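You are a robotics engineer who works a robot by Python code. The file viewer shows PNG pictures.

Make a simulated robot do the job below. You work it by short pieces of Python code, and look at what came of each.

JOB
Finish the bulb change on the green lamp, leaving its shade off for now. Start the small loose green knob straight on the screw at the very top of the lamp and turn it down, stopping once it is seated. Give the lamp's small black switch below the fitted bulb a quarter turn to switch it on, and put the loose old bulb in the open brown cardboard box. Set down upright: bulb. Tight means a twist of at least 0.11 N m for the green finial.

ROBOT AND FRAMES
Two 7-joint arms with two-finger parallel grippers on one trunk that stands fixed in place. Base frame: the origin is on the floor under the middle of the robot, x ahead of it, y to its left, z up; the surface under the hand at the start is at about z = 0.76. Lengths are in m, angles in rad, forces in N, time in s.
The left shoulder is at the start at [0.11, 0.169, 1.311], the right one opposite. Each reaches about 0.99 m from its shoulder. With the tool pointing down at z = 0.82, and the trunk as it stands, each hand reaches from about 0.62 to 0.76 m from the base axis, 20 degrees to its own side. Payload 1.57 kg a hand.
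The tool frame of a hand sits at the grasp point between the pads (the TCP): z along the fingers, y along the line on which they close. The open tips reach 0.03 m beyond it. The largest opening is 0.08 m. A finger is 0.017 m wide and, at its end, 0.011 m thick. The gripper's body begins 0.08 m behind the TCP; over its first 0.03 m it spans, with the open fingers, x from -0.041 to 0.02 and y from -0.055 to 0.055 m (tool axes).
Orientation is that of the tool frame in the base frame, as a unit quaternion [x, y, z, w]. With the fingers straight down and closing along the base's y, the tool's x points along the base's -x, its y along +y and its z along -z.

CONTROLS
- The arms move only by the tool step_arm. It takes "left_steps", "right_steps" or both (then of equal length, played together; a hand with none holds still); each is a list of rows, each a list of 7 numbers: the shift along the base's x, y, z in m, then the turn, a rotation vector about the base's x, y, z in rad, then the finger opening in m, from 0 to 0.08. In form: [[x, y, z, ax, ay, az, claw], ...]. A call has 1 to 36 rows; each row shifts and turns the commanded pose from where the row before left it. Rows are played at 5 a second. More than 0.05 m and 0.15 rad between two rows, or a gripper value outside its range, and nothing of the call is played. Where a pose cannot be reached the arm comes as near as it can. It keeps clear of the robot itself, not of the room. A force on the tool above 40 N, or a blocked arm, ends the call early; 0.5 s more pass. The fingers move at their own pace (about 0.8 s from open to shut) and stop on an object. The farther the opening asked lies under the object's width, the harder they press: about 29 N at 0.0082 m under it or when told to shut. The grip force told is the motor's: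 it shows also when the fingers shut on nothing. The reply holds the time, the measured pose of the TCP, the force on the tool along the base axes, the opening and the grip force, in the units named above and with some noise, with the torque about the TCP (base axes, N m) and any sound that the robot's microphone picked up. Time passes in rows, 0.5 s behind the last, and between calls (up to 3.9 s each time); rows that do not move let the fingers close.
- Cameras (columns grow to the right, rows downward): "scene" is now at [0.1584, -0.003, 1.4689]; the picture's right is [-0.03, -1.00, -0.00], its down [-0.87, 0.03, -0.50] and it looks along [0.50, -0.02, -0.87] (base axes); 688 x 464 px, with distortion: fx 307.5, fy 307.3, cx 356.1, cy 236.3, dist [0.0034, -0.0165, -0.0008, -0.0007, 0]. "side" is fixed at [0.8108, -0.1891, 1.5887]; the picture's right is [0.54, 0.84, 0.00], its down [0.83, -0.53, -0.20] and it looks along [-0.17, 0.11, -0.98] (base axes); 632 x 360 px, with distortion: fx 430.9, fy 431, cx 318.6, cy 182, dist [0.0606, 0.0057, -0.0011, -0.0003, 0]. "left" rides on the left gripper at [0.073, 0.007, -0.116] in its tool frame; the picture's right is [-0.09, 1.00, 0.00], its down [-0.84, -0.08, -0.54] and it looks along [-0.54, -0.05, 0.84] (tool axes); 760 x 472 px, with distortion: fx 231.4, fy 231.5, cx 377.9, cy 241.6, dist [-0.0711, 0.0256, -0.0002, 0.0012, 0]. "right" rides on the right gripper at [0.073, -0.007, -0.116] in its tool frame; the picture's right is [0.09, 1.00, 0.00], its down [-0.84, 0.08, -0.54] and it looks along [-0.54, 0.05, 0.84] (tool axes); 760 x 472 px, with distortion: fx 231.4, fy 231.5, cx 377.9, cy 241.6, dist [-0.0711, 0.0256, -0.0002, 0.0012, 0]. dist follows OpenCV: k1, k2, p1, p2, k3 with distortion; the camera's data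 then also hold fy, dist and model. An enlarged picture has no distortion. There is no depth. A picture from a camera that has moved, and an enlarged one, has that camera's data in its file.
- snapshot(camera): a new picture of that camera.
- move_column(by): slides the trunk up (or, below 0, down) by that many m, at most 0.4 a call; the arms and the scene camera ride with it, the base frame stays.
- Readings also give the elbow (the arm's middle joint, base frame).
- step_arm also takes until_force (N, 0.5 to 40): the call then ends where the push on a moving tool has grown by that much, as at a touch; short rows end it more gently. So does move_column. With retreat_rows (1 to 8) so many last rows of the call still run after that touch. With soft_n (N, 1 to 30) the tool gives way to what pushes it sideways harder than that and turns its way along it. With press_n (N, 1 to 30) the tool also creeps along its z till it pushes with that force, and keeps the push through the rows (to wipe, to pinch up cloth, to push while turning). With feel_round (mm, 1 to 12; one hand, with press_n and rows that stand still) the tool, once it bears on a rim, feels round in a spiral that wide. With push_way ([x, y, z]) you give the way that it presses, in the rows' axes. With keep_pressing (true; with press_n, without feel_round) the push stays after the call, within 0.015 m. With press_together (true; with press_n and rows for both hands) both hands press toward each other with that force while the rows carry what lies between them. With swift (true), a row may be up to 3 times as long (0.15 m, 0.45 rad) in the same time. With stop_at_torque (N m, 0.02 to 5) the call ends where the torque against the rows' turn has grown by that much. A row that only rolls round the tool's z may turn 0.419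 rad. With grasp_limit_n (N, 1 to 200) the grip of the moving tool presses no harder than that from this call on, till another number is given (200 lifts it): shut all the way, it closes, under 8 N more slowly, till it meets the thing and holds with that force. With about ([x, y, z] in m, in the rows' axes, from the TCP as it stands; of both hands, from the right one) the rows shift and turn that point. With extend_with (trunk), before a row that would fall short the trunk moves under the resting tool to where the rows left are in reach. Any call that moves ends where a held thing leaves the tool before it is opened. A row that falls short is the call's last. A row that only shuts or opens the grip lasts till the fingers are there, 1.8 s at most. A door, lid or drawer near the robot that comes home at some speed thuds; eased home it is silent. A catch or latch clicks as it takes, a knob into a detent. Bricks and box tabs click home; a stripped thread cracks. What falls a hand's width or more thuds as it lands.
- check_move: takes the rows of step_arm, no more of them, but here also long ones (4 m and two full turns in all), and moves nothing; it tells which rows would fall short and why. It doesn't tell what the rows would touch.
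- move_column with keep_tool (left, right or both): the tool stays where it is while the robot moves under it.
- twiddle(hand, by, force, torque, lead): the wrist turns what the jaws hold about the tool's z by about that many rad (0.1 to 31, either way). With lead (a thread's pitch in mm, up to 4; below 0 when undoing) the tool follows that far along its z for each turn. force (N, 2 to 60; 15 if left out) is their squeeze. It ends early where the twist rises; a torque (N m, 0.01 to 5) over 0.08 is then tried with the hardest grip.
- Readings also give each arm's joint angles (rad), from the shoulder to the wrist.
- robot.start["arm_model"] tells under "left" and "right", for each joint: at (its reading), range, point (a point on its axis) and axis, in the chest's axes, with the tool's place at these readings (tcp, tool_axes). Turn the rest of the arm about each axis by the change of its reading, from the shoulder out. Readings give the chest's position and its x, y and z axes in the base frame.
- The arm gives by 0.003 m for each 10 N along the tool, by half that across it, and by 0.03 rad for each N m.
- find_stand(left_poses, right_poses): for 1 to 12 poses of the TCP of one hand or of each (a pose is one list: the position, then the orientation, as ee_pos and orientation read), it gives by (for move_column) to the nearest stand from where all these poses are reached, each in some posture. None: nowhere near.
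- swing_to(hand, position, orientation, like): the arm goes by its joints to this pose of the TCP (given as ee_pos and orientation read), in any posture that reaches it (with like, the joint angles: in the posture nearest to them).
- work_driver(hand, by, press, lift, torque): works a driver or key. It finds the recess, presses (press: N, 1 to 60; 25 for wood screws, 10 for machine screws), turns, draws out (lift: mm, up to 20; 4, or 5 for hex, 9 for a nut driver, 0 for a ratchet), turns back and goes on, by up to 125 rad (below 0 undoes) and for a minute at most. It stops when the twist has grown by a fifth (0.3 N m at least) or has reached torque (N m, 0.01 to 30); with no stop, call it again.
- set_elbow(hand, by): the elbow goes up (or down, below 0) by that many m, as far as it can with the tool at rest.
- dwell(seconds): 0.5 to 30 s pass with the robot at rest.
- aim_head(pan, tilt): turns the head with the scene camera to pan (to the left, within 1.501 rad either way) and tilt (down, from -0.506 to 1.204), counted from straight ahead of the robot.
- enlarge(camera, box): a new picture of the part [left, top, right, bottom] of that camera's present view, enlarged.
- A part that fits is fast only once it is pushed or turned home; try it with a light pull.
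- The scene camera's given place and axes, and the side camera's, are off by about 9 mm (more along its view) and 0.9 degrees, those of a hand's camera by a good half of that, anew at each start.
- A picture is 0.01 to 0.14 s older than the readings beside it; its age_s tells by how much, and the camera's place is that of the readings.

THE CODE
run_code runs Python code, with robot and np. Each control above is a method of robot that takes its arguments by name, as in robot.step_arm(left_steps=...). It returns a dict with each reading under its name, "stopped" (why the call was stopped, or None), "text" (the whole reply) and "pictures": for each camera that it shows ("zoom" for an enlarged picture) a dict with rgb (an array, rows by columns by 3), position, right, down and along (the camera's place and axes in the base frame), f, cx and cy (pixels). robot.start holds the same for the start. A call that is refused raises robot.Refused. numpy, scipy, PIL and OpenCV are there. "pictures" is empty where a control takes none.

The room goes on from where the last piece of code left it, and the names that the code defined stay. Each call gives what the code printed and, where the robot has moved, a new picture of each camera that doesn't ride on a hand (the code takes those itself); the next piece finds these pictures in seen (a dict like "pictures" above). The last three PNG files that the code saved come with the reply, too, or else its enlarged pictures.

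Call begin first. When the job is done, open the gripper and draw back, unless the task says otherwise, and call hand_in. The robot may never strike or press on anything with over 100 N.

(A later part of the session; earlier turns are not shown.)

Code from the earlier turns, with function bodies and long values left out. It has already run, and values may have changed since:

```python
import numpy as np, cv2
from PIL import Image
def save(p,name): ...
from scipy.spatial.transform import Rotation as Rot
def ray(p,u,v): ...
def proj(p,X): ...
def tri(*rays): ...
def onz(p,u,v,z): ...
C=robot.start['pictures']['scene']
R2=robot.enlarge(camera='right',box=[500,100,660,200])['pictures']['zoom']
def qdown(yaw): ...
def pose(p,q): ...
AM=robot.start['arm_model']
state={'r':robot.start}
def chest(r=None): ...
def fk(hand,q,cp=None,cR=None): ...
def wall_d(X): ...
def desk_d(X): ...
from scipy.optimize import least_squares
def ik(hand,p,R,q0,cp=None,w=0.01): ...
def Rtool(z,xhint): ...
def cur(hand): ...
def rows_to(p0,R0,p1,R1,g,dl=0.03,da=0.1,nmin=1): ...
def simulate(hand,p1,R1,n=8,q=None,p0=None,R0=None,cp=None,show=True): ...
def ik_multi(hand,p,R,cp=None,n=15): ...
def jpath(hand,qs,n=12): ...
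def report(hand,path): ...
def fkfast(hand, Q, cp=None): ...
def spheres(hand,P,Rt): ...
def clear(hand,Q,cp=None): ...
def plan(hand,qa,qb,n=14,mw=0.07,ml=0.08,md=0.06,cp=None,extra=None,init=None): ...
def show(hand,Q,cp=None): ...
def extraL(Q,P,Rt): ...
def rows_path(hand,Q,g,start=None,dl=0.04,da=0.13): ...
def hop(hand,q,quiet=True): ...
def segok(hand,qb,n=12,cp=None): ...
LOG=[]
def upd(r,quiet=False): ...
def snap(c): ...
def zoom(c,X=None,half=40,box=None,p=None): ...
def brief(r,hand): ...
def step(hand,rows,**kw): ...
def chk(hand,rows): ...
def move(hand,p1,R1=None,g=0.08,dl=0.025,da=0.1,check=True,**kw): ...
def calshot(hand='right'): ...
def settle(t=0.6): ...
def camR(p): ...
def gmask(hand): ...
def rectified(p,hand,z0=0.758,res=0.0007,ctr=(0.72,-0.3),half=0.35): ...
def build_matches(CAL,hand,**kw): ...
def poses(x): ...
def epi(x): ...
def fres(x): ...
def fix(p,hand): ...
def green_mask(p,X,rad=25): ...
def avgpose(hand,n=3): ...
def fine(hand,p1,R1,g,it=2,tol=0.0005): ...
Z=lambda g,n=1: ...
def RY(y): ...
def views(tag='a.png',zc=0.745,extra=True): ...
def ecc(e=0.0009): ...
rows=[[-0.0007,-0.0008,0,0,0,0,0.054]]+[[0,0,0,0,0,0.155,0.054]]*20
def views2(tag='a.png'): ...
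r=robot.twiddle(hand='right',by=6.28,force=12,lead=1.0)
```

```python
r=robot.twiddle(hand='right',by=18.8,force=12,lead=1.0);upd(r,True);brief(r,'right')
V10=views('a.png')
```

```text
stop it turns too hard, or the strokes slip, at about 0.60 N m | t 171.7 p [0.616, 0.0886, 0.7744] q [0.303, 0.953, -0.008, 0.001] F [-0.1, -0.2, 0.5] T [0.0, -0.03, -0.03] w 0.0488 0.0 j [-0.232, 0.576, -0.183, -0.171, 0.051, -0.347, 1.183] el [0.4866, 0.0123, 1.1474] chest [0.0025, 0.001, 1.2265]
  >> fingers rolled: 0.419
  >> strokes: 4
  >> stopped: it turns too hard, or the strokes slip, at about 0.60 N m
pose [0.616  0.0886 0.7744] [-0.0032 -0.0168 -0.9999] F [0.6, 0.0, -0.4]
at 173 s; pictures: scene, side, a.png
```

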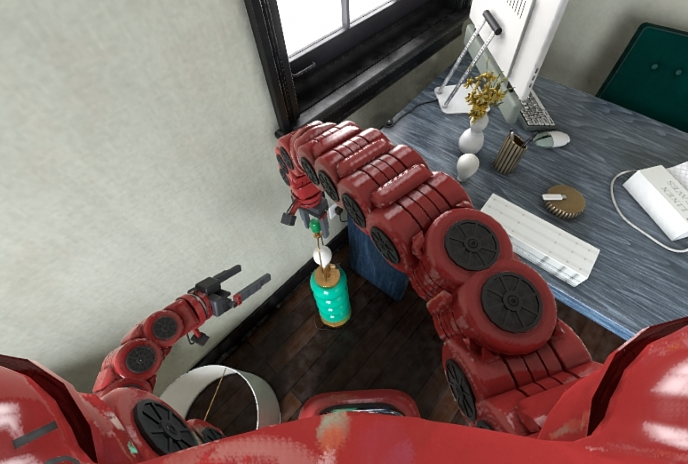

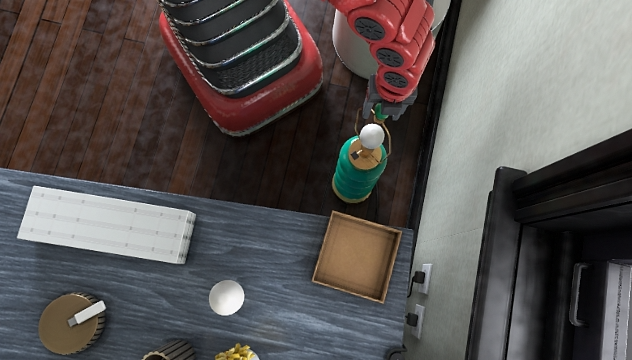

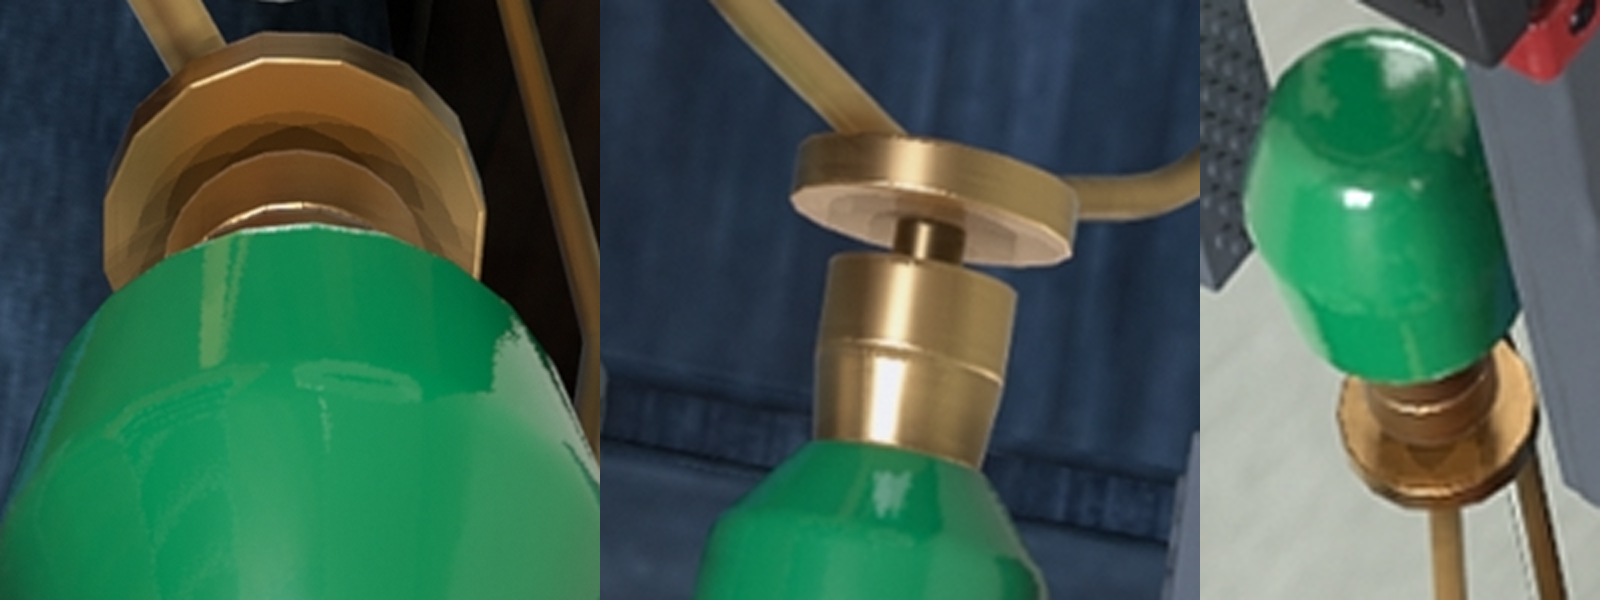

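```python
print([ (k,v) for k,v in r.items() if k not in ('pictures','text') and not k.startswith('left') and not k.startswith('right')])
PF,RF=cur('right')
r=move('right',[0.6157,0.0888,0.85],RY(-0.6),g=0.06,dl=0.012,until_force=4)
settle()
b=zoom('left',box=[276,170,402,248]);c=zoom('scene',[0.608,0.094,0.75],39);d=zoom('side',[0.608,0.094,0.74],30)
LF=b;CF=c
Image.fromarray(cv2.resize(b['rgb'][:,200:560],None,fx=2.5,fy=2.5,interpolation=cv2.INTER_CUBIC)).save('a.png')
Image.fromarray(np.hstack([cv2.resize(c['rgb'][130:330,264:424],None,fx=4,fy=4,interpolation=cv2.INTER_CUBIC),cv2.resize(d['rgb'][80:280,236:396],None,fx=4,fy=4,interpolation=cv2.INTER_CUBIC)])).save('b.png')
a=fix(zoom('right',[0.6157,0.0888,0.76],42),'right');save(a,'c.png')
```

```text
[('stopped', 'it turns too hard, or the strokes slip, at about 0.60 N m'), ('clock', 171.7), ('trunk travel left (down, up)', [-0.626, 0.264]), ('chest position', [0.0025, 0.001, 1.2265]), ('chest axes', [[1.0, 0.0, -0.0023], [0.0, 1.0, -0.001], [0.0023, 0.001, 1.0]]), ('head pan, tilt', [-0.035, 1.044]), ('fingers rolled', 0.419), ('strokes', 4)]
check: every row is in reach
stop None | t 176.3 p [0.6172, 0.0889, 0.8515] q [0.298, 0.954, 0.001, 0.006] F [-1.7, -0.2, -0.7] T [0.0, -0.01, -0.02] w 0.0599 0.0 j [-0.056, 0.649, -0.332, -0.194, 0.246, -0.365, 1.178] el [0.4767, 0.0024, 1.2174] chest [0.0027, 0.002, 1.2331]
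  >> right joints allow a turn about the tool's z of: [1.745, -4.189]
at 177 s; pictures: scene, side, a.png, b.png, c.png
```

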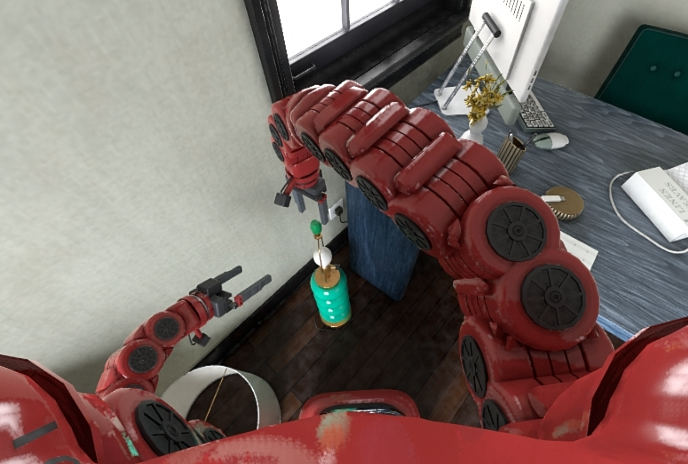

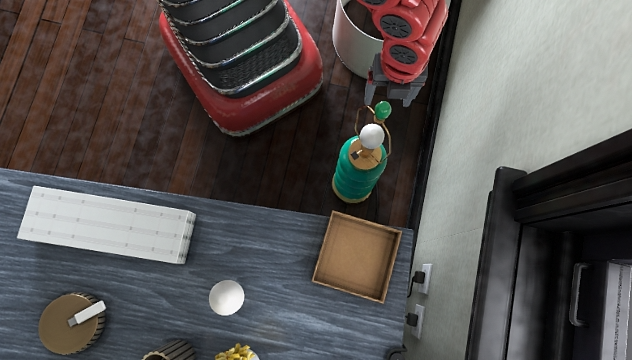

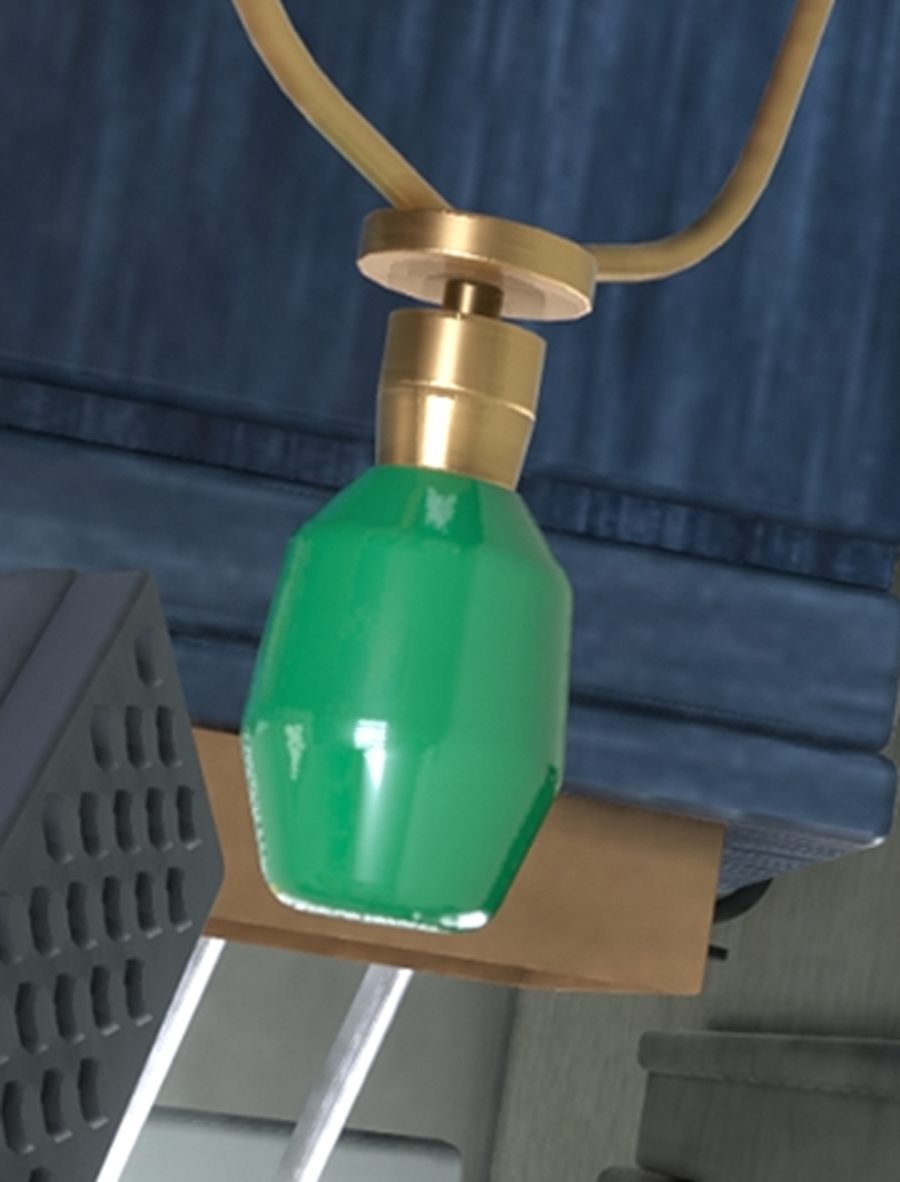

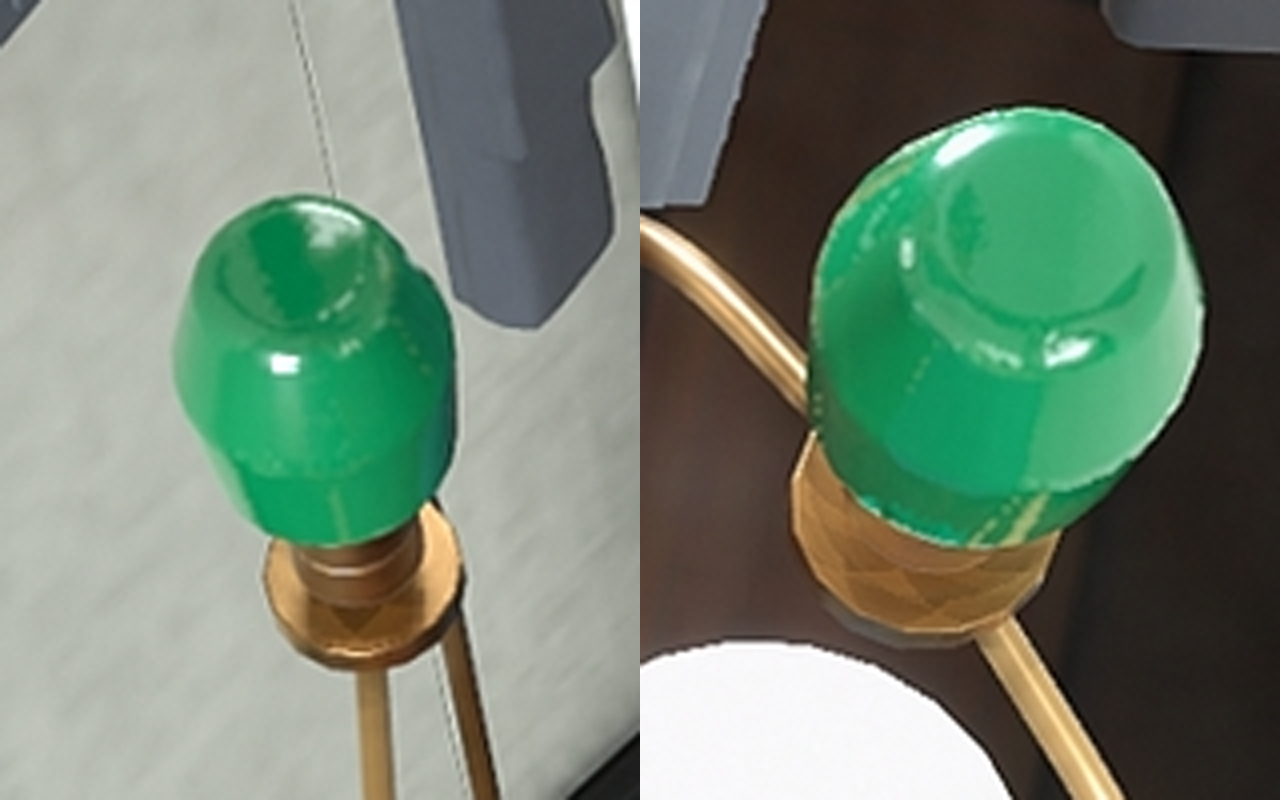

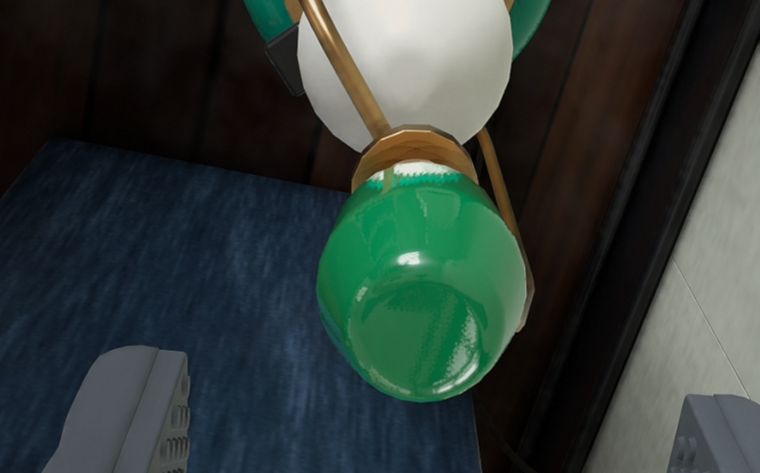

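```python
for cam,X in [(b,[0.6157,0.0888,0.731]),(c,[0.608,0.094,0.72]),(d,[0.608,0.094,0.72])]:
    u0=proj(cam,X);u1=proj(cam,np.array(X)+[0,0,0.066]);print(u0,u1,u1-u0,(u1-u0)[0]/(u1-u0)[1])
print('seen left',np.array([378-476,915-283])/2.5,'scene',np.array([295-365,265-575])/4,'side',np.array([1040-925,228-500])/4)
```

```text
[381.743  131.0545] [344.0243 388.8936] [-37.7188 257.8392] -0.14628794462838163
[350.5992 260.7138] [334.8506 186.7339] [-15.7486 -73.9799] 0.2128770385819424
[309.3795 197.8948] [337.0441 127.5136] [ 27.6646 -70.3812] -0.3930679689694666
seen left [-39.2 252.8] scene [-17.5 -77.5] side [ 28.75 -68.  ]
at 177 s; pictures: none, as the robot has not moved
```

```python
r=move('right',[0.6157,0.0888,0.835],RY(0.3),g=0.06,dl=0.012)
r=move('right',[0.6157,0.0888,0.7745],RY(0.3),g=0.06,dl=0.01,until_force=4)
W2=views2('a.png')
```

```text
check: every row is in reach
stop None | t 179.3 p [0.6168, 0.09, 0.8342] q [-0.151, 0.989, -0.004, -0.004] F [-0.9, 0.8, 0.7] T [-0.03, 0.03, -0.02] w 0.0599 0.0 j [0.18, 0.529, -0.443, -0.038, 0.009, -0.476, 0.405] el [0.4765, -0.032, 1.1511] chest [0.0029, 0.0004, 1.2392]
  >> right joints allow a turn about the tool's z of: [2.793, -3.316]
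check: every row is in reach
stop None | t 182.9 p [0.6133, 0.0886, 0.7738] q [-0.151, 0.989, 0.003, 0.0] F [0.3, -0.1, 0.6] T [-0.01, 0.01, -0.01] w 0.0599 0.1 j [0.096, 0.49, -0.38, -0.052, -0.065, -0.428, 0.377] el [0.4769, -0.0252, 1.1123] chest [0.0028, 0.0004, 1.2392]
  >> right joints allow a turn about the tool's z of: [2.793, -3.316]
pose [0.6133 0.0885 0.7737] [-0.0009  0.0059 -1.    ] F [0.7, 0.4, 0.7]
at 184 s; pictures: scene, side, a.png
```

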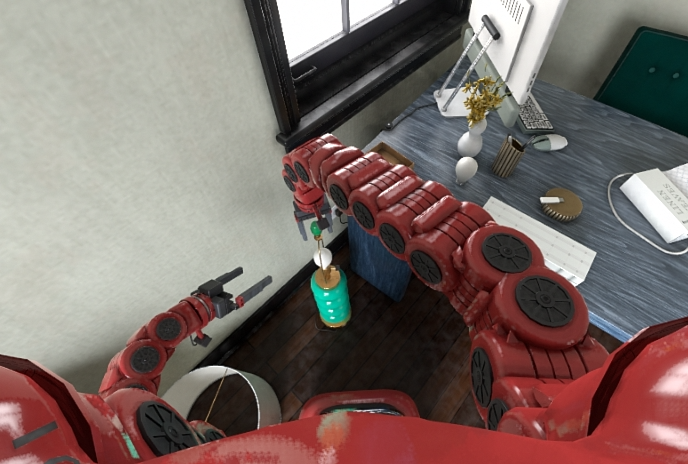

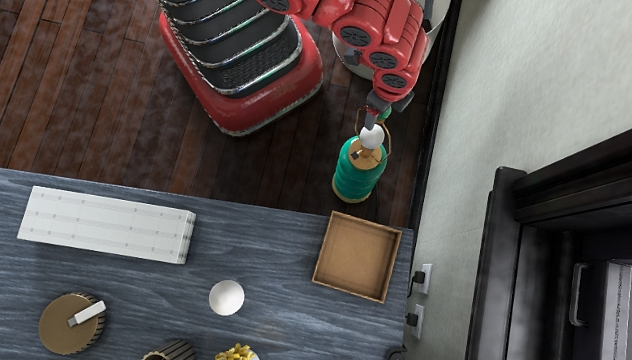

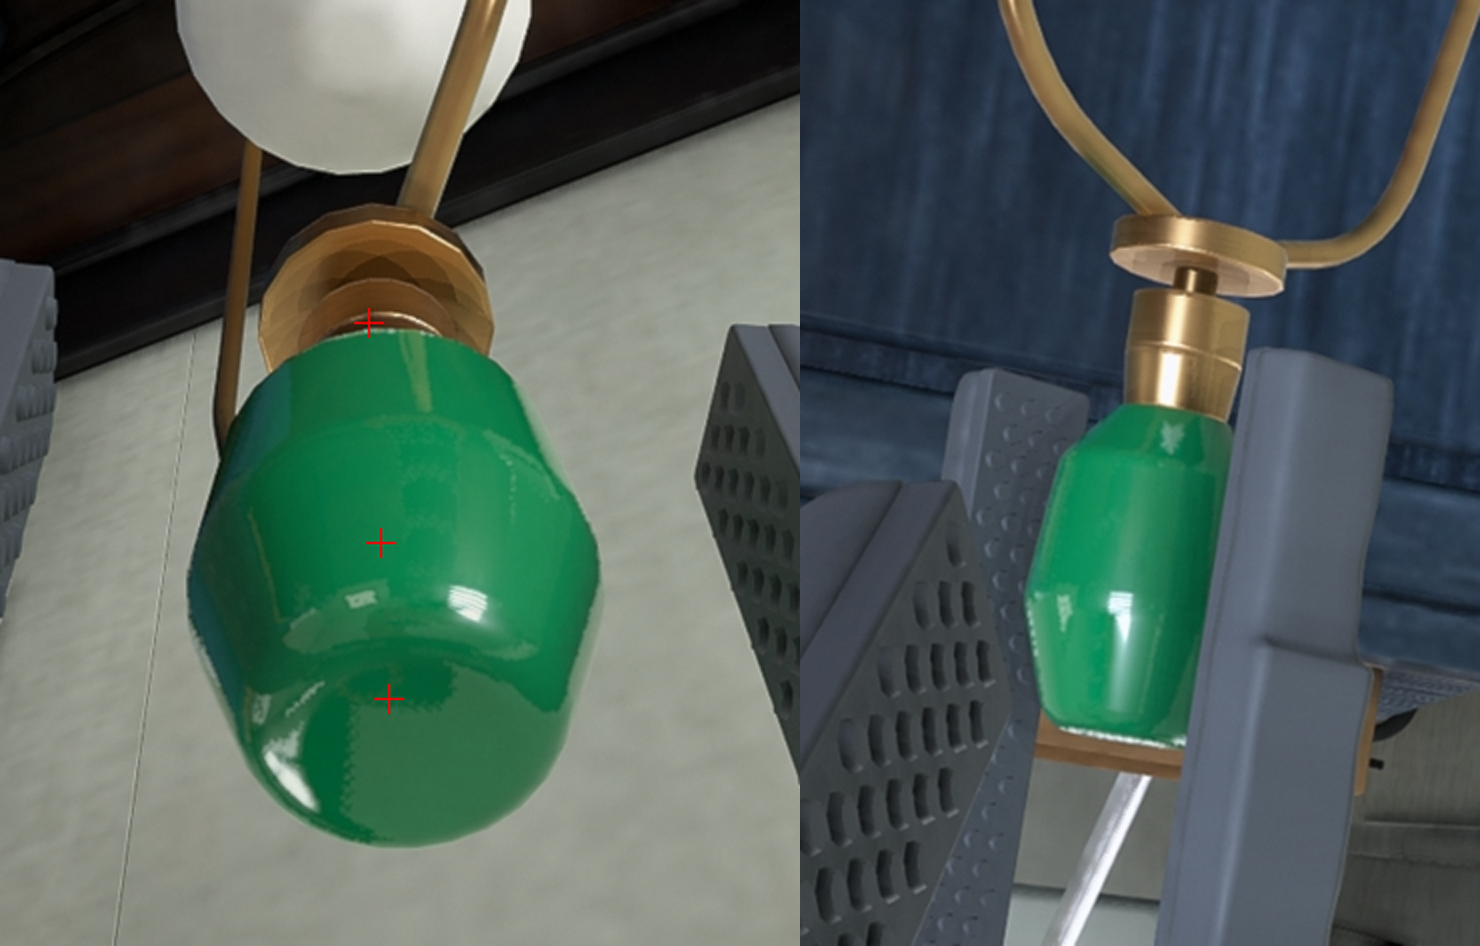

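```python
r=step('right',[[0.0016,0.0005,0,0,0,0,0.045]]+Z(0.040,2))
def tq(hand='right',n=2):
    T=[];F=[]
    for i in range(n):
        r=settle(0.5);T.append(r[hand+'_torque']);F.append(r[hand+'_ft_force'])
    return np.mean(T,0),np.mean(F,0)
def yawof(hand='right'):
    p,R=cur(hand);return np.arctan2(-R[1,0],-R[0,0])
print('free',tq(n=4))
r=step('right',Z(0.034)+Z(0.029)+Z(0.0,3),grasp_limit_n=28)
print('held',tq(n=3))
def extra_lines(r):
    for l in r['text'].split('\n'):
        k=l.split(':')[0]
        if not(k.startswith('left') or k.startswith('right') or k.startswith('chest') or k.startswith('head') or k.startswith('trunk travel') or k=='clock'): print('  >>',l)
for i in range(8):
    r=robot.step_arm(right_steps=[[0,0,0,0,0,0.025,0.0]]*2);upd(r,True);extra_lines(r);t0=r['right_torque'][2]
    T,F=tq();print(i,'yaw %.3f'%yawof(),'Tz now %.2f rest %.3f'%(t0,T[2]),'F',F,state['r']['right_grip_width'])
    if r['stopped'] or abs(T[2])>0.65: break
V11=views('a.png')
```

```text
stop None | t 185.1 p [0.6165, 0.0887, 0.775] q [-0.152, 0.988, 0.004, -0.001] F [0.4, 0.3, 0.2] T [0.02, -0.01, 0.0] w 0.0401 0.0 j [0.08, 0.487, -0.367, -0.045, -0.072, -0.435, 0.367] el [0.4768, -0.026, 1.1085] chest [0.0028, 0.0004, 1.2392]
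  >> right joints allow a turn about the tool's z of: [2.793, -3.316]
free (array([-0.0125,  0.0125,  0.01  ]), array([0.1, 0.2, 0.1]))
stop None | t 188.8 p [0.6162, 0.0892, 0.7746] q [-0.151, 0.989, 0.002, 0.0] F [0.2, 1.3, 0.6] T [0.0, -0.02, 0.0] w 0.031 27.9 j [0.086, 0.489, -0.374, -0.049, -0.072, -0.431, 0.374] el [0.4745, -0.0256, 1.1112] chest [0.003, 0.0006, 1.2392]
  >> right joints allow a turn about the tool's z of: [2.793, -3.316]
held (array([0.0233, 0.0033, 0.    ]), array([0.2333, 1.6333, 0.    ]))
0 yaw 0.348 Tz now -0.22 rest -0.185 F [-2.8   0.45 -0.05] 0.031
1 yaw 0.397 Tz now -0.17 rest -0.170 F [-2.85  0.1   0.5 ] 0.031
2 yaw 0.446 Tz now -0.14 rest -0.160 F [-2.85 -1.3  -0.2 ] 0.031
3 yaw 0.497 Tz now -0.15 rest -0.125 F [-2.7  -0.3   0.05] 0.031
4 yaw 0.543 Tz now -0.11 rest -0.100 F [-2.95  1.55  0.35] 0.031
5 yaw 0.601 Tz now -0.10 rest -0.090 F [-2.6   0.95  0.05] 0.031
6 yaw 0.647 Tz now -0.04 rest -0.060 F [-2.65 -1.05 -0.05] 0.031
7 yaw 0.698 Tz now -0.03 rest -0.055 F [-3.    1.15  0.1 ] 0.031
pose [0.6169 0.0881 0.7748] [-0.0063 -0.0002 -1.    ] F [-2.9, 0.4, 0.1]
at 206 s; pictures: scene, side, a.png
```

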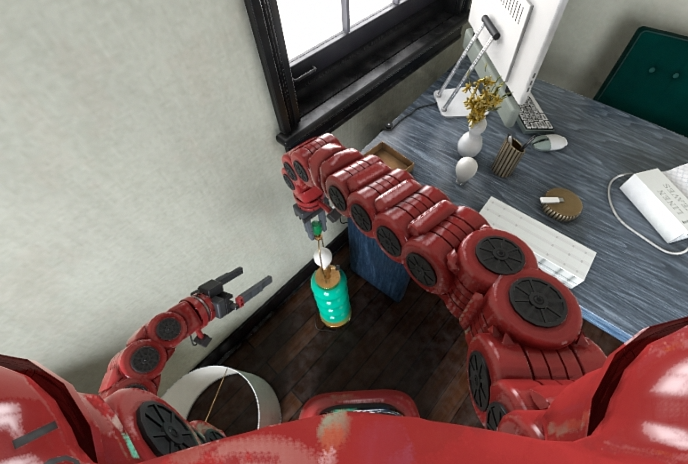

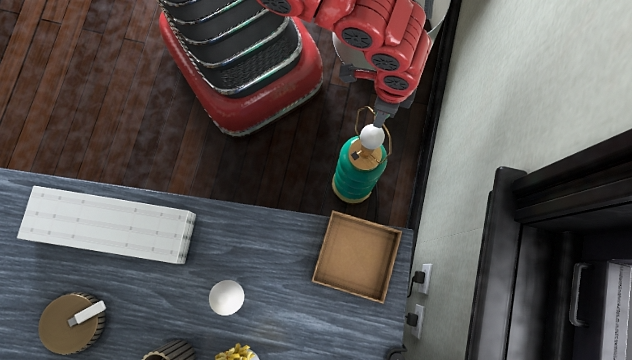

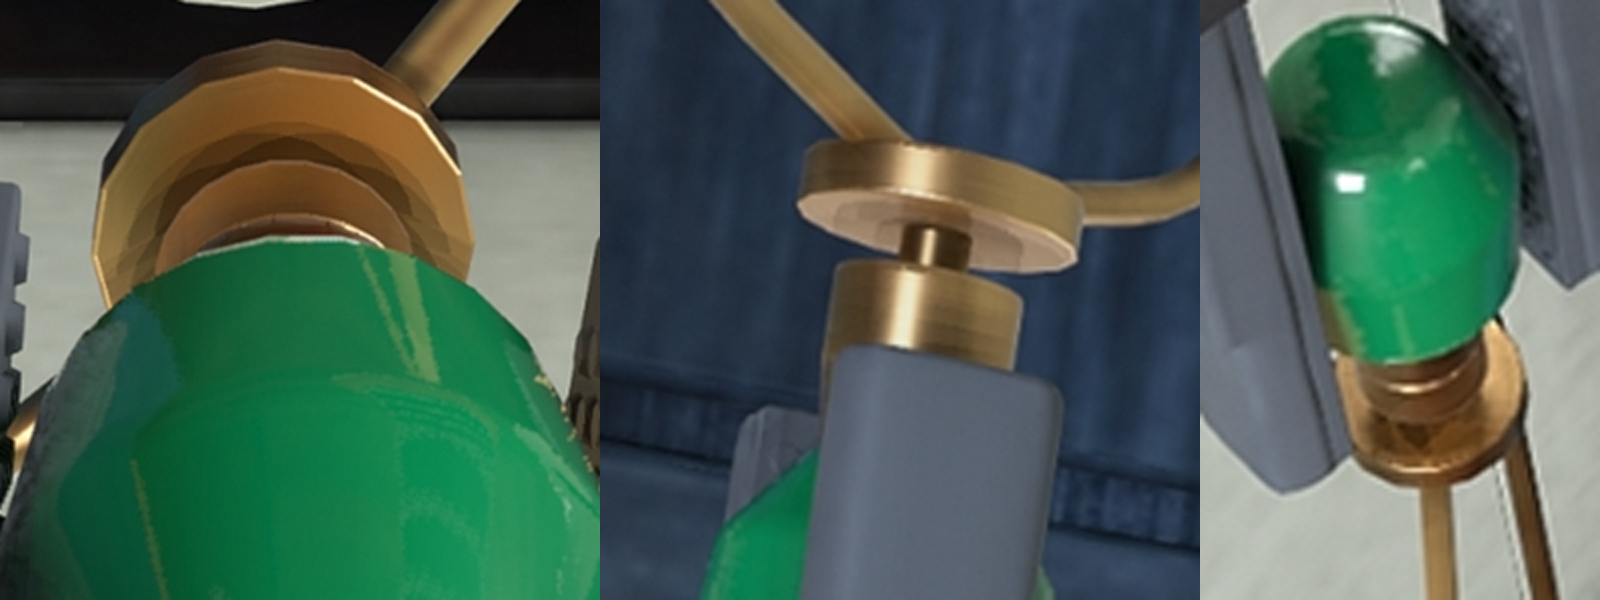

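```python
r=robot.step_arm(right_steps=[[-0.0006,0,0,0,0,0,0.0]]+Z(0.0,1));upd(r,True)
print(tq())
hist=[]
for i in range(12):
    r=robot.step_arm(right_steps=[[0,0,0,0,0,-0.02,0.0]]*2);upd(r,True);extra_lines(r);t0=r['right_torque'][2]
    T,F=tq(n=3);print(i,'yaw %.3f'%yawof(),'Tz now %.2f rest %.3f'%(t0,T[2]),'F',F,state['r']['right_grip_width']);hist.append(T[2])
    if r['stopped'] or abs(T[2])>0.185: break
V12=views('a.png')
```

```text
(array([ 0.  , -0.02, -0.04]), array([-2.6 ,  0.95, -0.15]))
0 yaw 0.662 Tz now 0.01 rest -0.027 F [-2.7    -0.9667 -0.1667] 0.031
1 yaw 0.622 Tz now 0.06 rest 0.053 F [-0.8    -2.4333  1.3333] 0.031
2 yaw 0.580 Tz now 0.08 rest 0.077 F [0.0333 0.4333 0.    ] 0.031
3 yaw 0.540 Tz now 0.10 rest 0.063 F [ 0.6333  3.2667 -0.4333] 0.031
4 yaw 0.501 Tz now 0.15 rest 0.123 F [-0.6333  2.8667  0.1667] 0.031
5 yaw 0.462 Tz now 0.12 rest 0.130 F [-0.1667  1.2667  1.6667] 0.031
6 yaw 0.425 Tz now 0.18 rest 0.097 F [1.7667 2.7333 0.0333] 0.031
7 yaw 0.380 Tz now 0.20 rest 0.167 F [0.7    2.7    0.4333] 0.031
8 yaw 0.346 Tz now 0.17 rest 0.170 F [-1.4667  2.3667  0.1333] 0.031
9 yaw 0.305 Tz now 0.25 rest 0.197 F [0.2667 1.0333 0.0333] 0.031
pose [0.6147 0.0885 0.7745] [-0.0029  0.0056 -1.    ] F [0.5, 1.4, 0.0]
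at 231 s; pictures: scene, side, a.png
```

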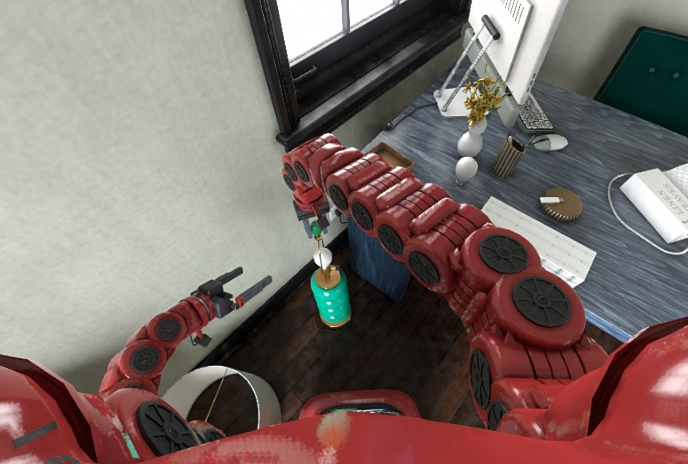

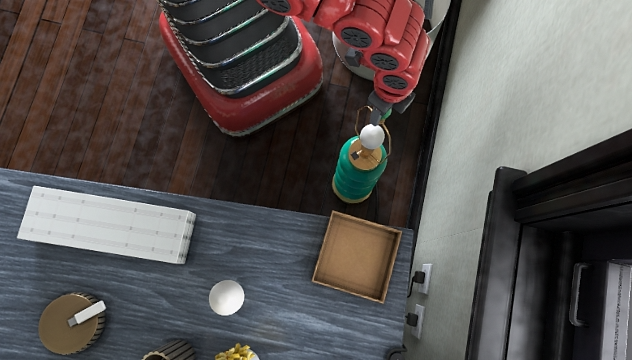

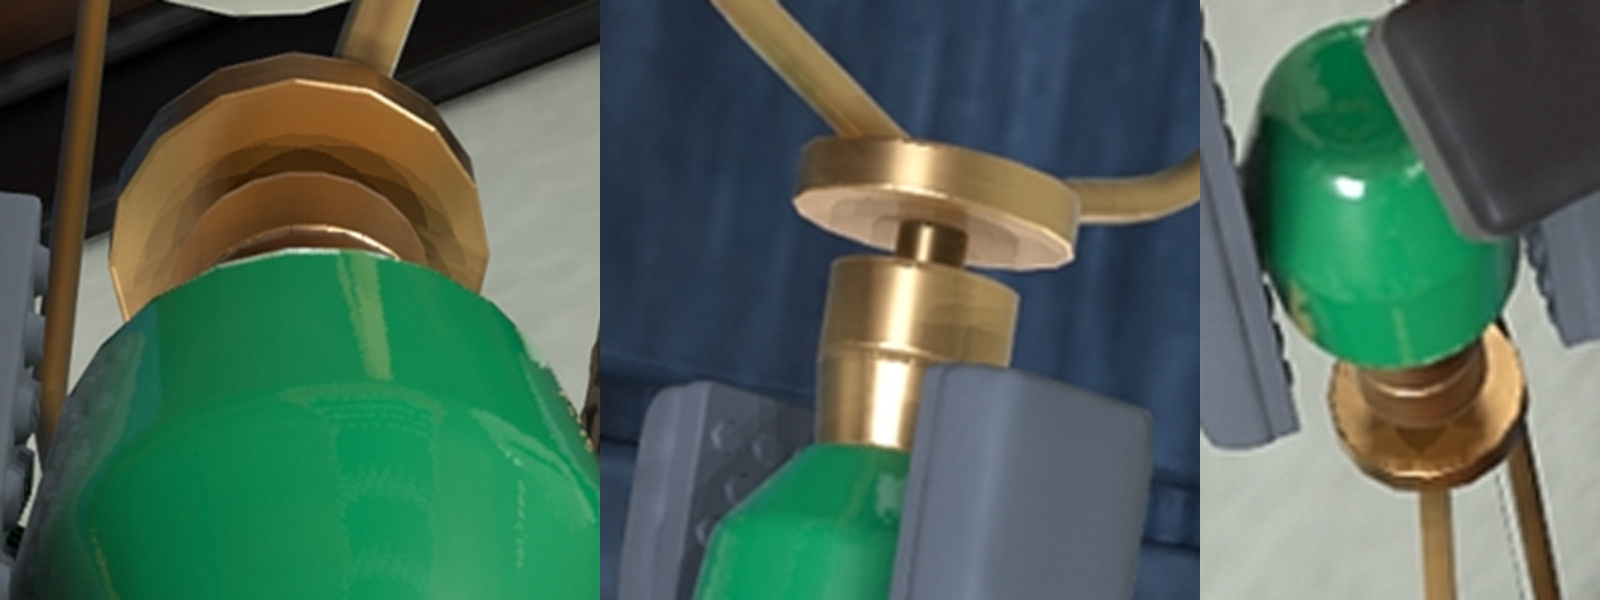

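```python
r=step('right',Z(0.031)+Z(0.036)+Z(0.045)+Z(0.06,2))
p0,R0=cur('right')
r=move('right',p0+[0,0,0.075],R0,g=0.06,dl=0.012,until_force=4)
settle()
b=zoom('left',box=[276,170,402,248]);save(b,'a.png')
c=zoom('scene',box=[290,235,370,295]);save(c,'b.png');SC1=c
d=zoom('side',box=[330,125,400,175]);save(d,'c.png');SD1=d
```

```text
stop None | t 232.9 p [0.6155, 0.0892, 0.7756] q [-0.149, 0.989, 0.003, -0.003] F [0.1, -0.7, 0.2] T [-0.03, 0.0, -0.02] w 0.0602 0.1 j [0.079, 0.485, -0.365, -0.042, -0.073, -0.438, 0.37] el [0.4777, -0.0242, 1.1105] chest [0.0014, 0.0015, 1.2397]
  >> right joints allow a turn about the tool's z of: [2.793, -3.316]
check: every row is in reach
stop None | t 236.5 p [0.6146, 0.0877, 0.8484] q [-0.149, 0.989, 0.003, -0.002] F [-0.1, -0.5, 0.3] T [0.03, 0.04, -0.02] w 0.0602 0.1 j [0.234, 0.538, -0.478, -0.033, 0.038, -0.487, 0.419] el [0.474, -0.0379, 1.1634] chest [0.0014, 0.0014, 1.2397]
  >> right joints allow a turn about the tool's z of: [2.793, -3.316]
at 237 s; pictures: scene, side, a.png, b.png, c.png
```

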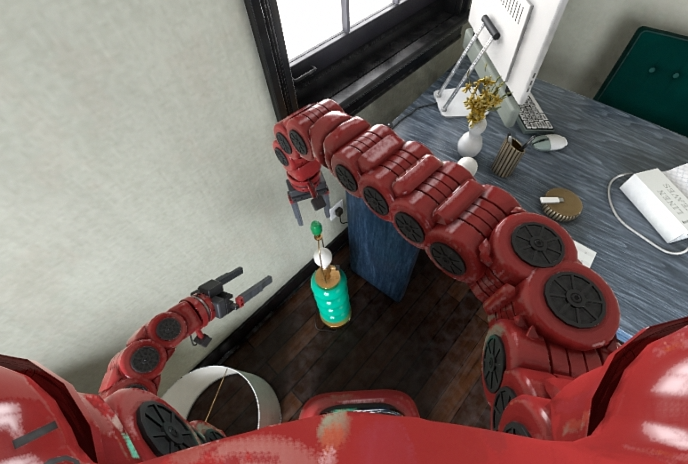

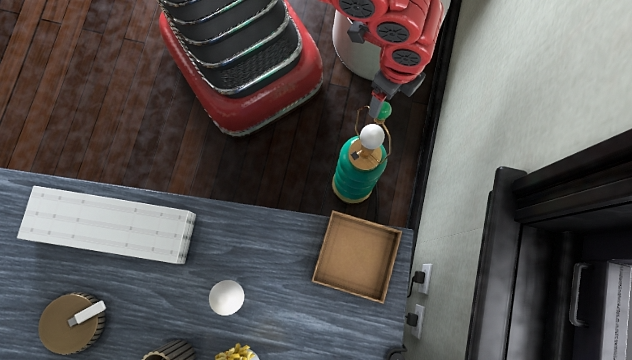

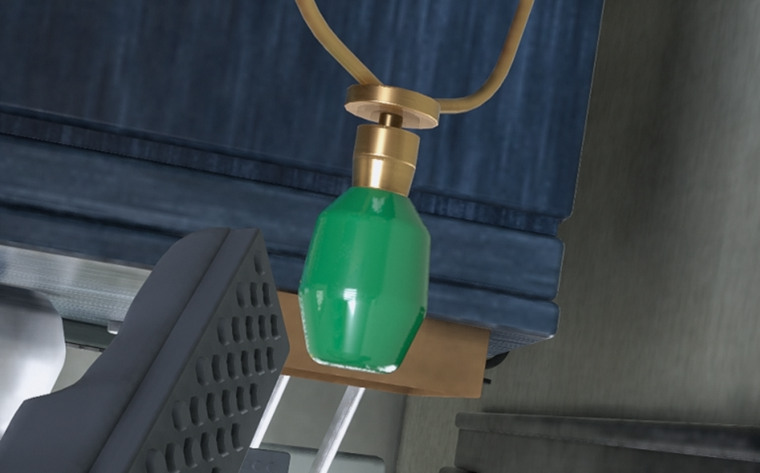

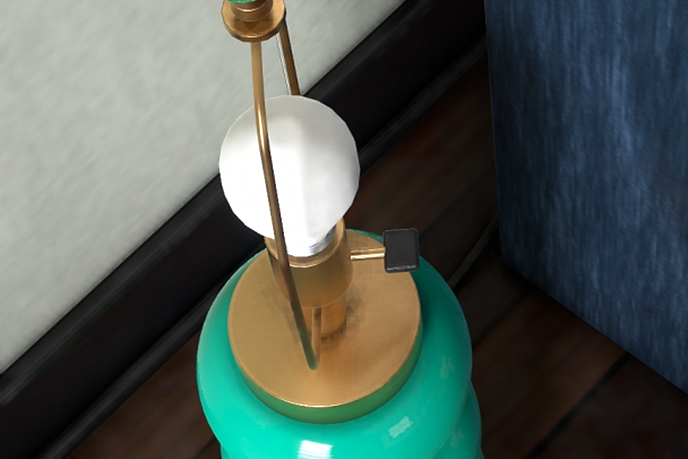

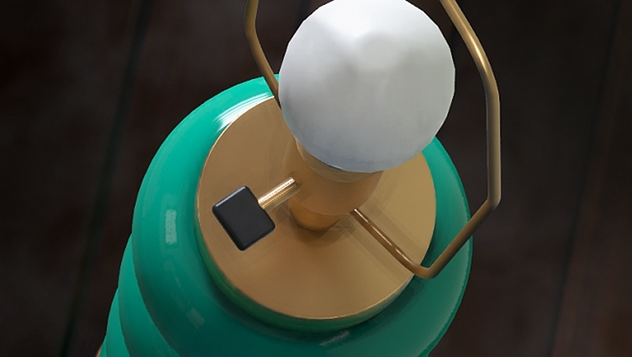

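```python
SWg=np.array([0.615,0.045,0.515])
SV=[]
for pp,yaw in [([0.615,-0.03,0.85],1.3),([0.56,-0.08,0.83],0.5)]:
    r=move('right',pp,RY(yaw),g=0.06,dl=0.02,da=0.12)
    if r is None or r['stopped']: break
    settle()
    p=fix(snap('right'),'right');SV.append((p,fix(zoom('right',SWg,39,p=p),'right')))
Image.fromarray(np.vstack([np.hstack([a['rgb'][:472],b['rgb'][:472]]) for a,b in SV])).save('a.png')
```

```text
check: every row is in reach
stop None | t 239.6 p [0.6169, -0.0313, 0.8496] q [-0.605, 0.796, 0.005, 0.0] F [-0.3, 0.3, 0.7] T [0.01, 0.02, 0.01] w 0.0602 0.1 j [0.607, 0.642, -0.637, -0.126, 0.375, -0.401, -0.792] el [0.4652, -0.1154, 1.2007] chest [0.0022, 0.0006, 1.2413]
  >> right joints allow a turn about the tool's z of: [3.665, -2.094]
check: right hand would fall short: row 1, 2, 3, 4, 5, 6, 7 (row 1: joint 2, 3 at its end (1 is at the shoulder); short by 0.012 m and 0.122 rad; another posture of the arm reaches the last pose; with extend_with the robot looks for a place from which the rows are in reach)
at 240 s; pictures: scene, side, a.png
```

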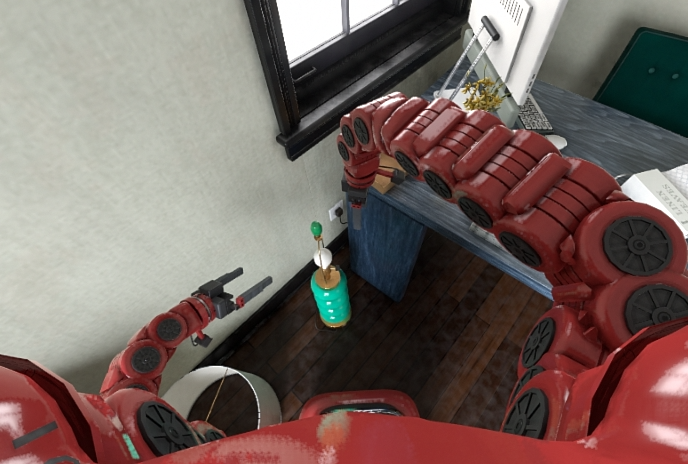

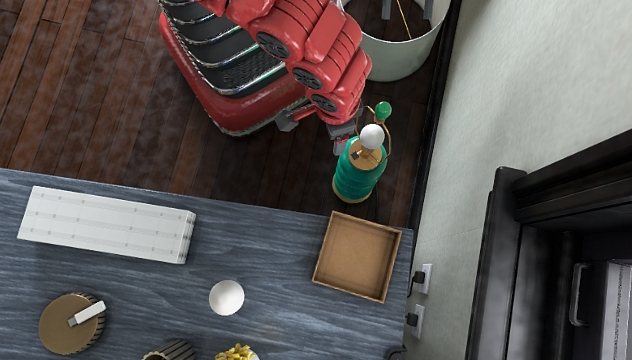

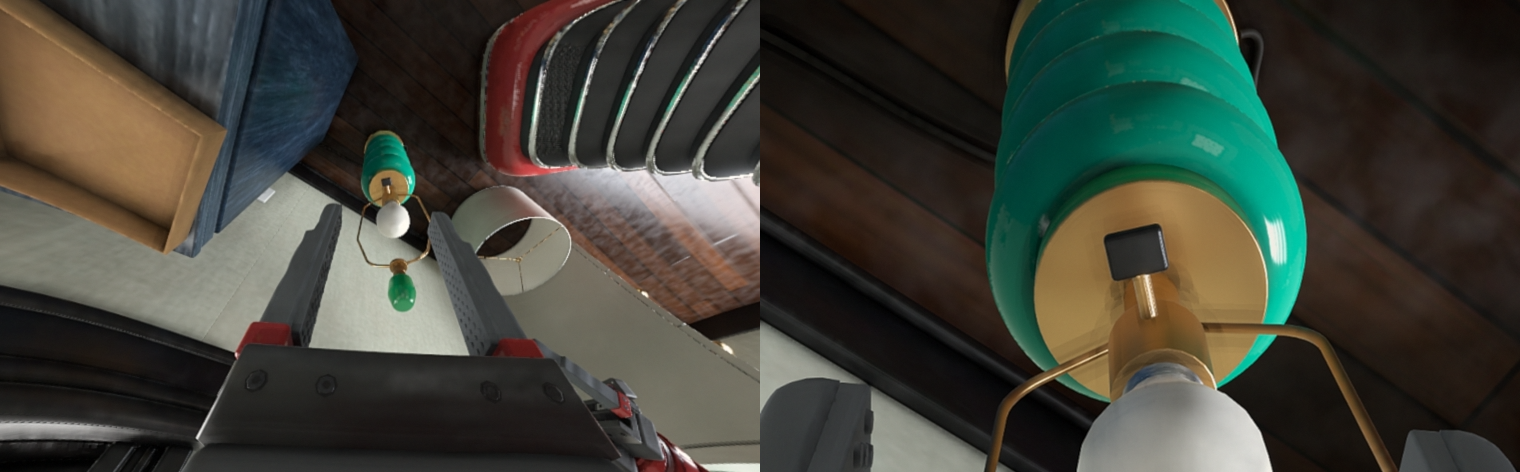

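```python
KJ=[1,3,2,4,1,3,1]
def hinges(hand,par):
    m=AM[hand];H=[];j=0
    for i in range(7):
        p=np.array(m['point'][i]);a=np.array(m['axis'][i]);k=KJ[i];u=a/np.linalg.norm(a)
        if k==1: H.append((i,p,u));continue
        nxt=np.array(m['point'][i+1])-np.array(m['point'][i-1]);e1=nxt-u*(nxt@u);e1/=np.linalg.norm(e1);e2=np.cross(u,e1)
        d,phi,o1,o2=par[4*j:4*j+4];j+=1
        pts=[np.zeros(3)]
        for s_ in range(k-1):
            ang=phi+(s_-(k-2)/2)*m['at'][i]
            pts.append(pts[-1]+d*(np.cos(ang)*e1+np.sin(ang)*e2))
        pts=np.array(pts);pts+=p-pts.mean(0)+o1*e1+o2*e2
        for x in pts: H.append((i,x,u))
    return H
def fk2(hand,Q,par,cps,cRs):
    m=AM[hand];N=len(Q);Rr=np.tile(np.eye(3),(N,1,1));t=np.zeros((N,3));acc=[[] for _ in range(7)]
    for i,p,u in hinges(hand,par):
        acc[i].append(Rr@p+t)
        Ri=Rot.from_rotvec(u[None]*(Q[:,i:i+1]-m['at'][i])).as_matrix()
        t=np.einsum('nij,nj->ni',Rr,p-Ri@p)+t;Rr=Rr@Ri
    pts=[np.mean(a,0) for a in acc]+[Rr@(np.array(m['tcp'])+par[16:19])+t]
    P=np.einsum('nij,nkj->nki',np.broadcast_to(cRs,(N,3,3)),np.stack(pts,1))+np.broadcast_to(cps,(N,3))[:,None]
    return P,cRs@Rr@np.array(m['tool_axes']).T
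PAR={}
def fitarm(hand):
    Qd=np.array([l[hand+'_joint angles'] for l in LOG]);_,idx=np.unique(np.round(Qd,1),axis=0,return_index=True)
    L=[LOG[i] for i in idx];Qd=Qd[idx]
    cps=np.array([l['chest position'] for l in L]);cRs=np.array([np.array(l['chest axes']).T for l in L]);X=np.array([l[hand+'_ee_pos'] for l in L])
    x0=np.r_[np.tile([0.06,0,0,0],4),0,0,0]
    def f(x):
        P,_=fk2(hand,Qd,x,cps,cRs)
        return np.r_[(P[:,7]-X).ravel()/0.002,(x-x0)/np.r_[np.tile([0.03,0.5,0.01,0.01],4),.005,.005,.005]]
    s_=least_squares(f,x0);P,_=fk2(hand,Qd,s_.x,cps,cRs)
    print(hand,len(L),'rms',np.sqrt(((P[:,7]-X)**2).sum(1).mean()),'max',np.linalg.norm(P[:,7]-X,axis=1).max(),np.round(s_.x,3))
    print(' elbow err',np.abs(P[:,3]-np.array([l[hand+'_elbow'] for l in L])).max(0))
    PAR[hand]=s_.x
fitarm('left');fitarm('right')
def fkfast(hand,Q,cp=None):
    c,cR=chest();return fk2(hand,np.atleast_2d(np.array(Q,float)),PAR[hand],c if cp is None else np.array(cp),cR)
def fk(hand,q,cp=None,cR=None):
    P,Rt=fkfast(hand,q,cp);return P[0],Rt[0]
Z4=SV[0][1]
print('paddle',tri(ray(Z4,377,250),ray(fix(R2,'right'),163,209)))
for q in [(344,234),(400,223),(408,268),(352,280)]: print(onz(Z4,*q,0.517))
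P4=SV[0][0]
print('pedestal inner floor corner',onz(P4,357,57,0),onz(C,398,300,0),'outer',onz(P4,291,168,0))
```

```text
left 7 rms 0.002667526183350493 max 0.003899470037206411 [ 0.092  0.171 -0.018  0.023  0.056  0.026 -0.01  -0.01   0.074  0.993
 -0.018 -0.012  0.051  0.058 -0.007 -0.004  0.006  0.     0.001]
 elbow err [0.0646 0.0554 0.0429]
right 38 rms 0.0030097020747233876 max 0.0066492371852964385 [ 0.036  0.258 -0.047 -0.001  0.058 -0.227 -0.029  0.008  0.062 -0.054
 -0.076 -0.007  0.063  0.221 -0.04   0.008  0.001 -0.    -0.004]
 elbow err [0.0729 0.0485 0.0263]
paddle (array([0.6159, 0.0492, 0.5098]), [0.0001, 0.0001])
[0.6255 0.0394 0.517 ]
[0.6068 0.0392 0.517 ]
[0.6065 0.0548 0.517 ]
[0.6256 0.0554 0.517 ]
pedestal inner floor corner [ 0.6519 -0.2233  0.    ] [ 0.6367 -0.2258  0.    ] outer [1.0066 0.0882 0.    ]
at 240 s; pictures: none, as the robot has not moved
```

```python
def hinges(hand,par,mode=None):
    m=AM[hand];H=[];j=0
    for i in range(7):
        p=np.array(m['point'][i]);a=np.array(m['axis'][i]);k=KJ[i];u=a/np.linalg.norm(a)
        if k==1: H.append((i,p,u));continue
        nxt=np.array(m['point'][i+1])-np.array(m['point'][i-1]);e1=nxt-u*(nxt@u);e1/=np.linalg.norm(e1);e2=np.cross(u,e1)
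        d,phi,o1,o2=par[4*j:4*j+4];j+=1
        pts=[np.zeros(3)]
        for s_ in range(k-1):
            ang=phi+(s_-(k-2)/2)*m['at'][i]
            pts.append(pts[-1]+d*(np.cos(ang)*e1+np.sin(ang)*e2))
        pts=np.array(pts);pts+=p-ANCH(pts)+o1*e1+o2*e2
        for x in pts: H.append((i,x,u))
    return H
for name,fn in [('mean',lambda p:p.mean(0)),('first',lambda p:p[0]),('last',lambda p:p[-1])]:
    ANCH=fn;print(name);fitarm('left');fitarm('right')
```

```text
mean
left 7 rms 0.002667526183350493 max 0.003899470037206411 [ 0.092  0.171 -0.018  0.023  0.056  0.026 -0.01  -0.01   0.074  0.993
 -0.018 -0.012  0.051  0.058 -0.007 -0.004  0.006  0.     0.001]
 elbow err [0.0646 0.0554 0.0429]
right 38 rms 0.0030097020747233876 max 0.0066492371852964385 [ 0.036  0.258 -0.047 -0.001  0.058 -0.227 -0.029  0.008  0.062 -0.054
 -0.076 -0.007  0.063  0.221 -0.04   0.008  0.001 -0.    -0.004]
 elbow err [0.0729 0.0485 0.0263]
first
left 7 rms 0.005928374008590672 max 0.010521227247919481 [ 0.048  0.769 -0.044 -0.01   0.113 -1.295 -0.005 -0.014  0.016  0.911
 -0.035 -0.014  0.054  0.801 -0.007  0.003  0.003  0.003 -0.   ]
 elbow err [0.0395 0.0127 0.0474]
right 38 rms 0.004199509241724129 max 0.010342884599437042 [-0.021 -0.107 -0.022 -0.013  0.067 -0.176 -0.059  0.02   0.023 -0.393
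 -0.102  0.013 -0.051 -1.122 -0.026 -0.004  0.     0.001 -0.004]
 elbow err [0.073  0.0516 0.051 ]
last
left 7 rms 0.0011837450913679865 max 0.0019420820602760037 [ 0.061 -0.022 -0.001  0.002  0.064  0.086 -0.001 -0.001  0.057 -0.006
  0.001  0.001  0.064 -0.026 -0.     0.     0.005 -0.002 -0.   ]
 elbow err [0.0841 0.0634 0.0242]
right 38 rms 0.002620372601163953 max 0.0051925039562525635 [ 0.056 -0.05  -0.004 -0.001  0.054 -0.167 -0.003  0.002  0.062 -0.043
  0.002 -0.002  0.058  0.054 -0.002 -0.002  0.001 -0.    -0.002]
 elbow err [0.0883 0.0591 0.0266]
at 240 s; pictures: none, as the robot has not moved
```

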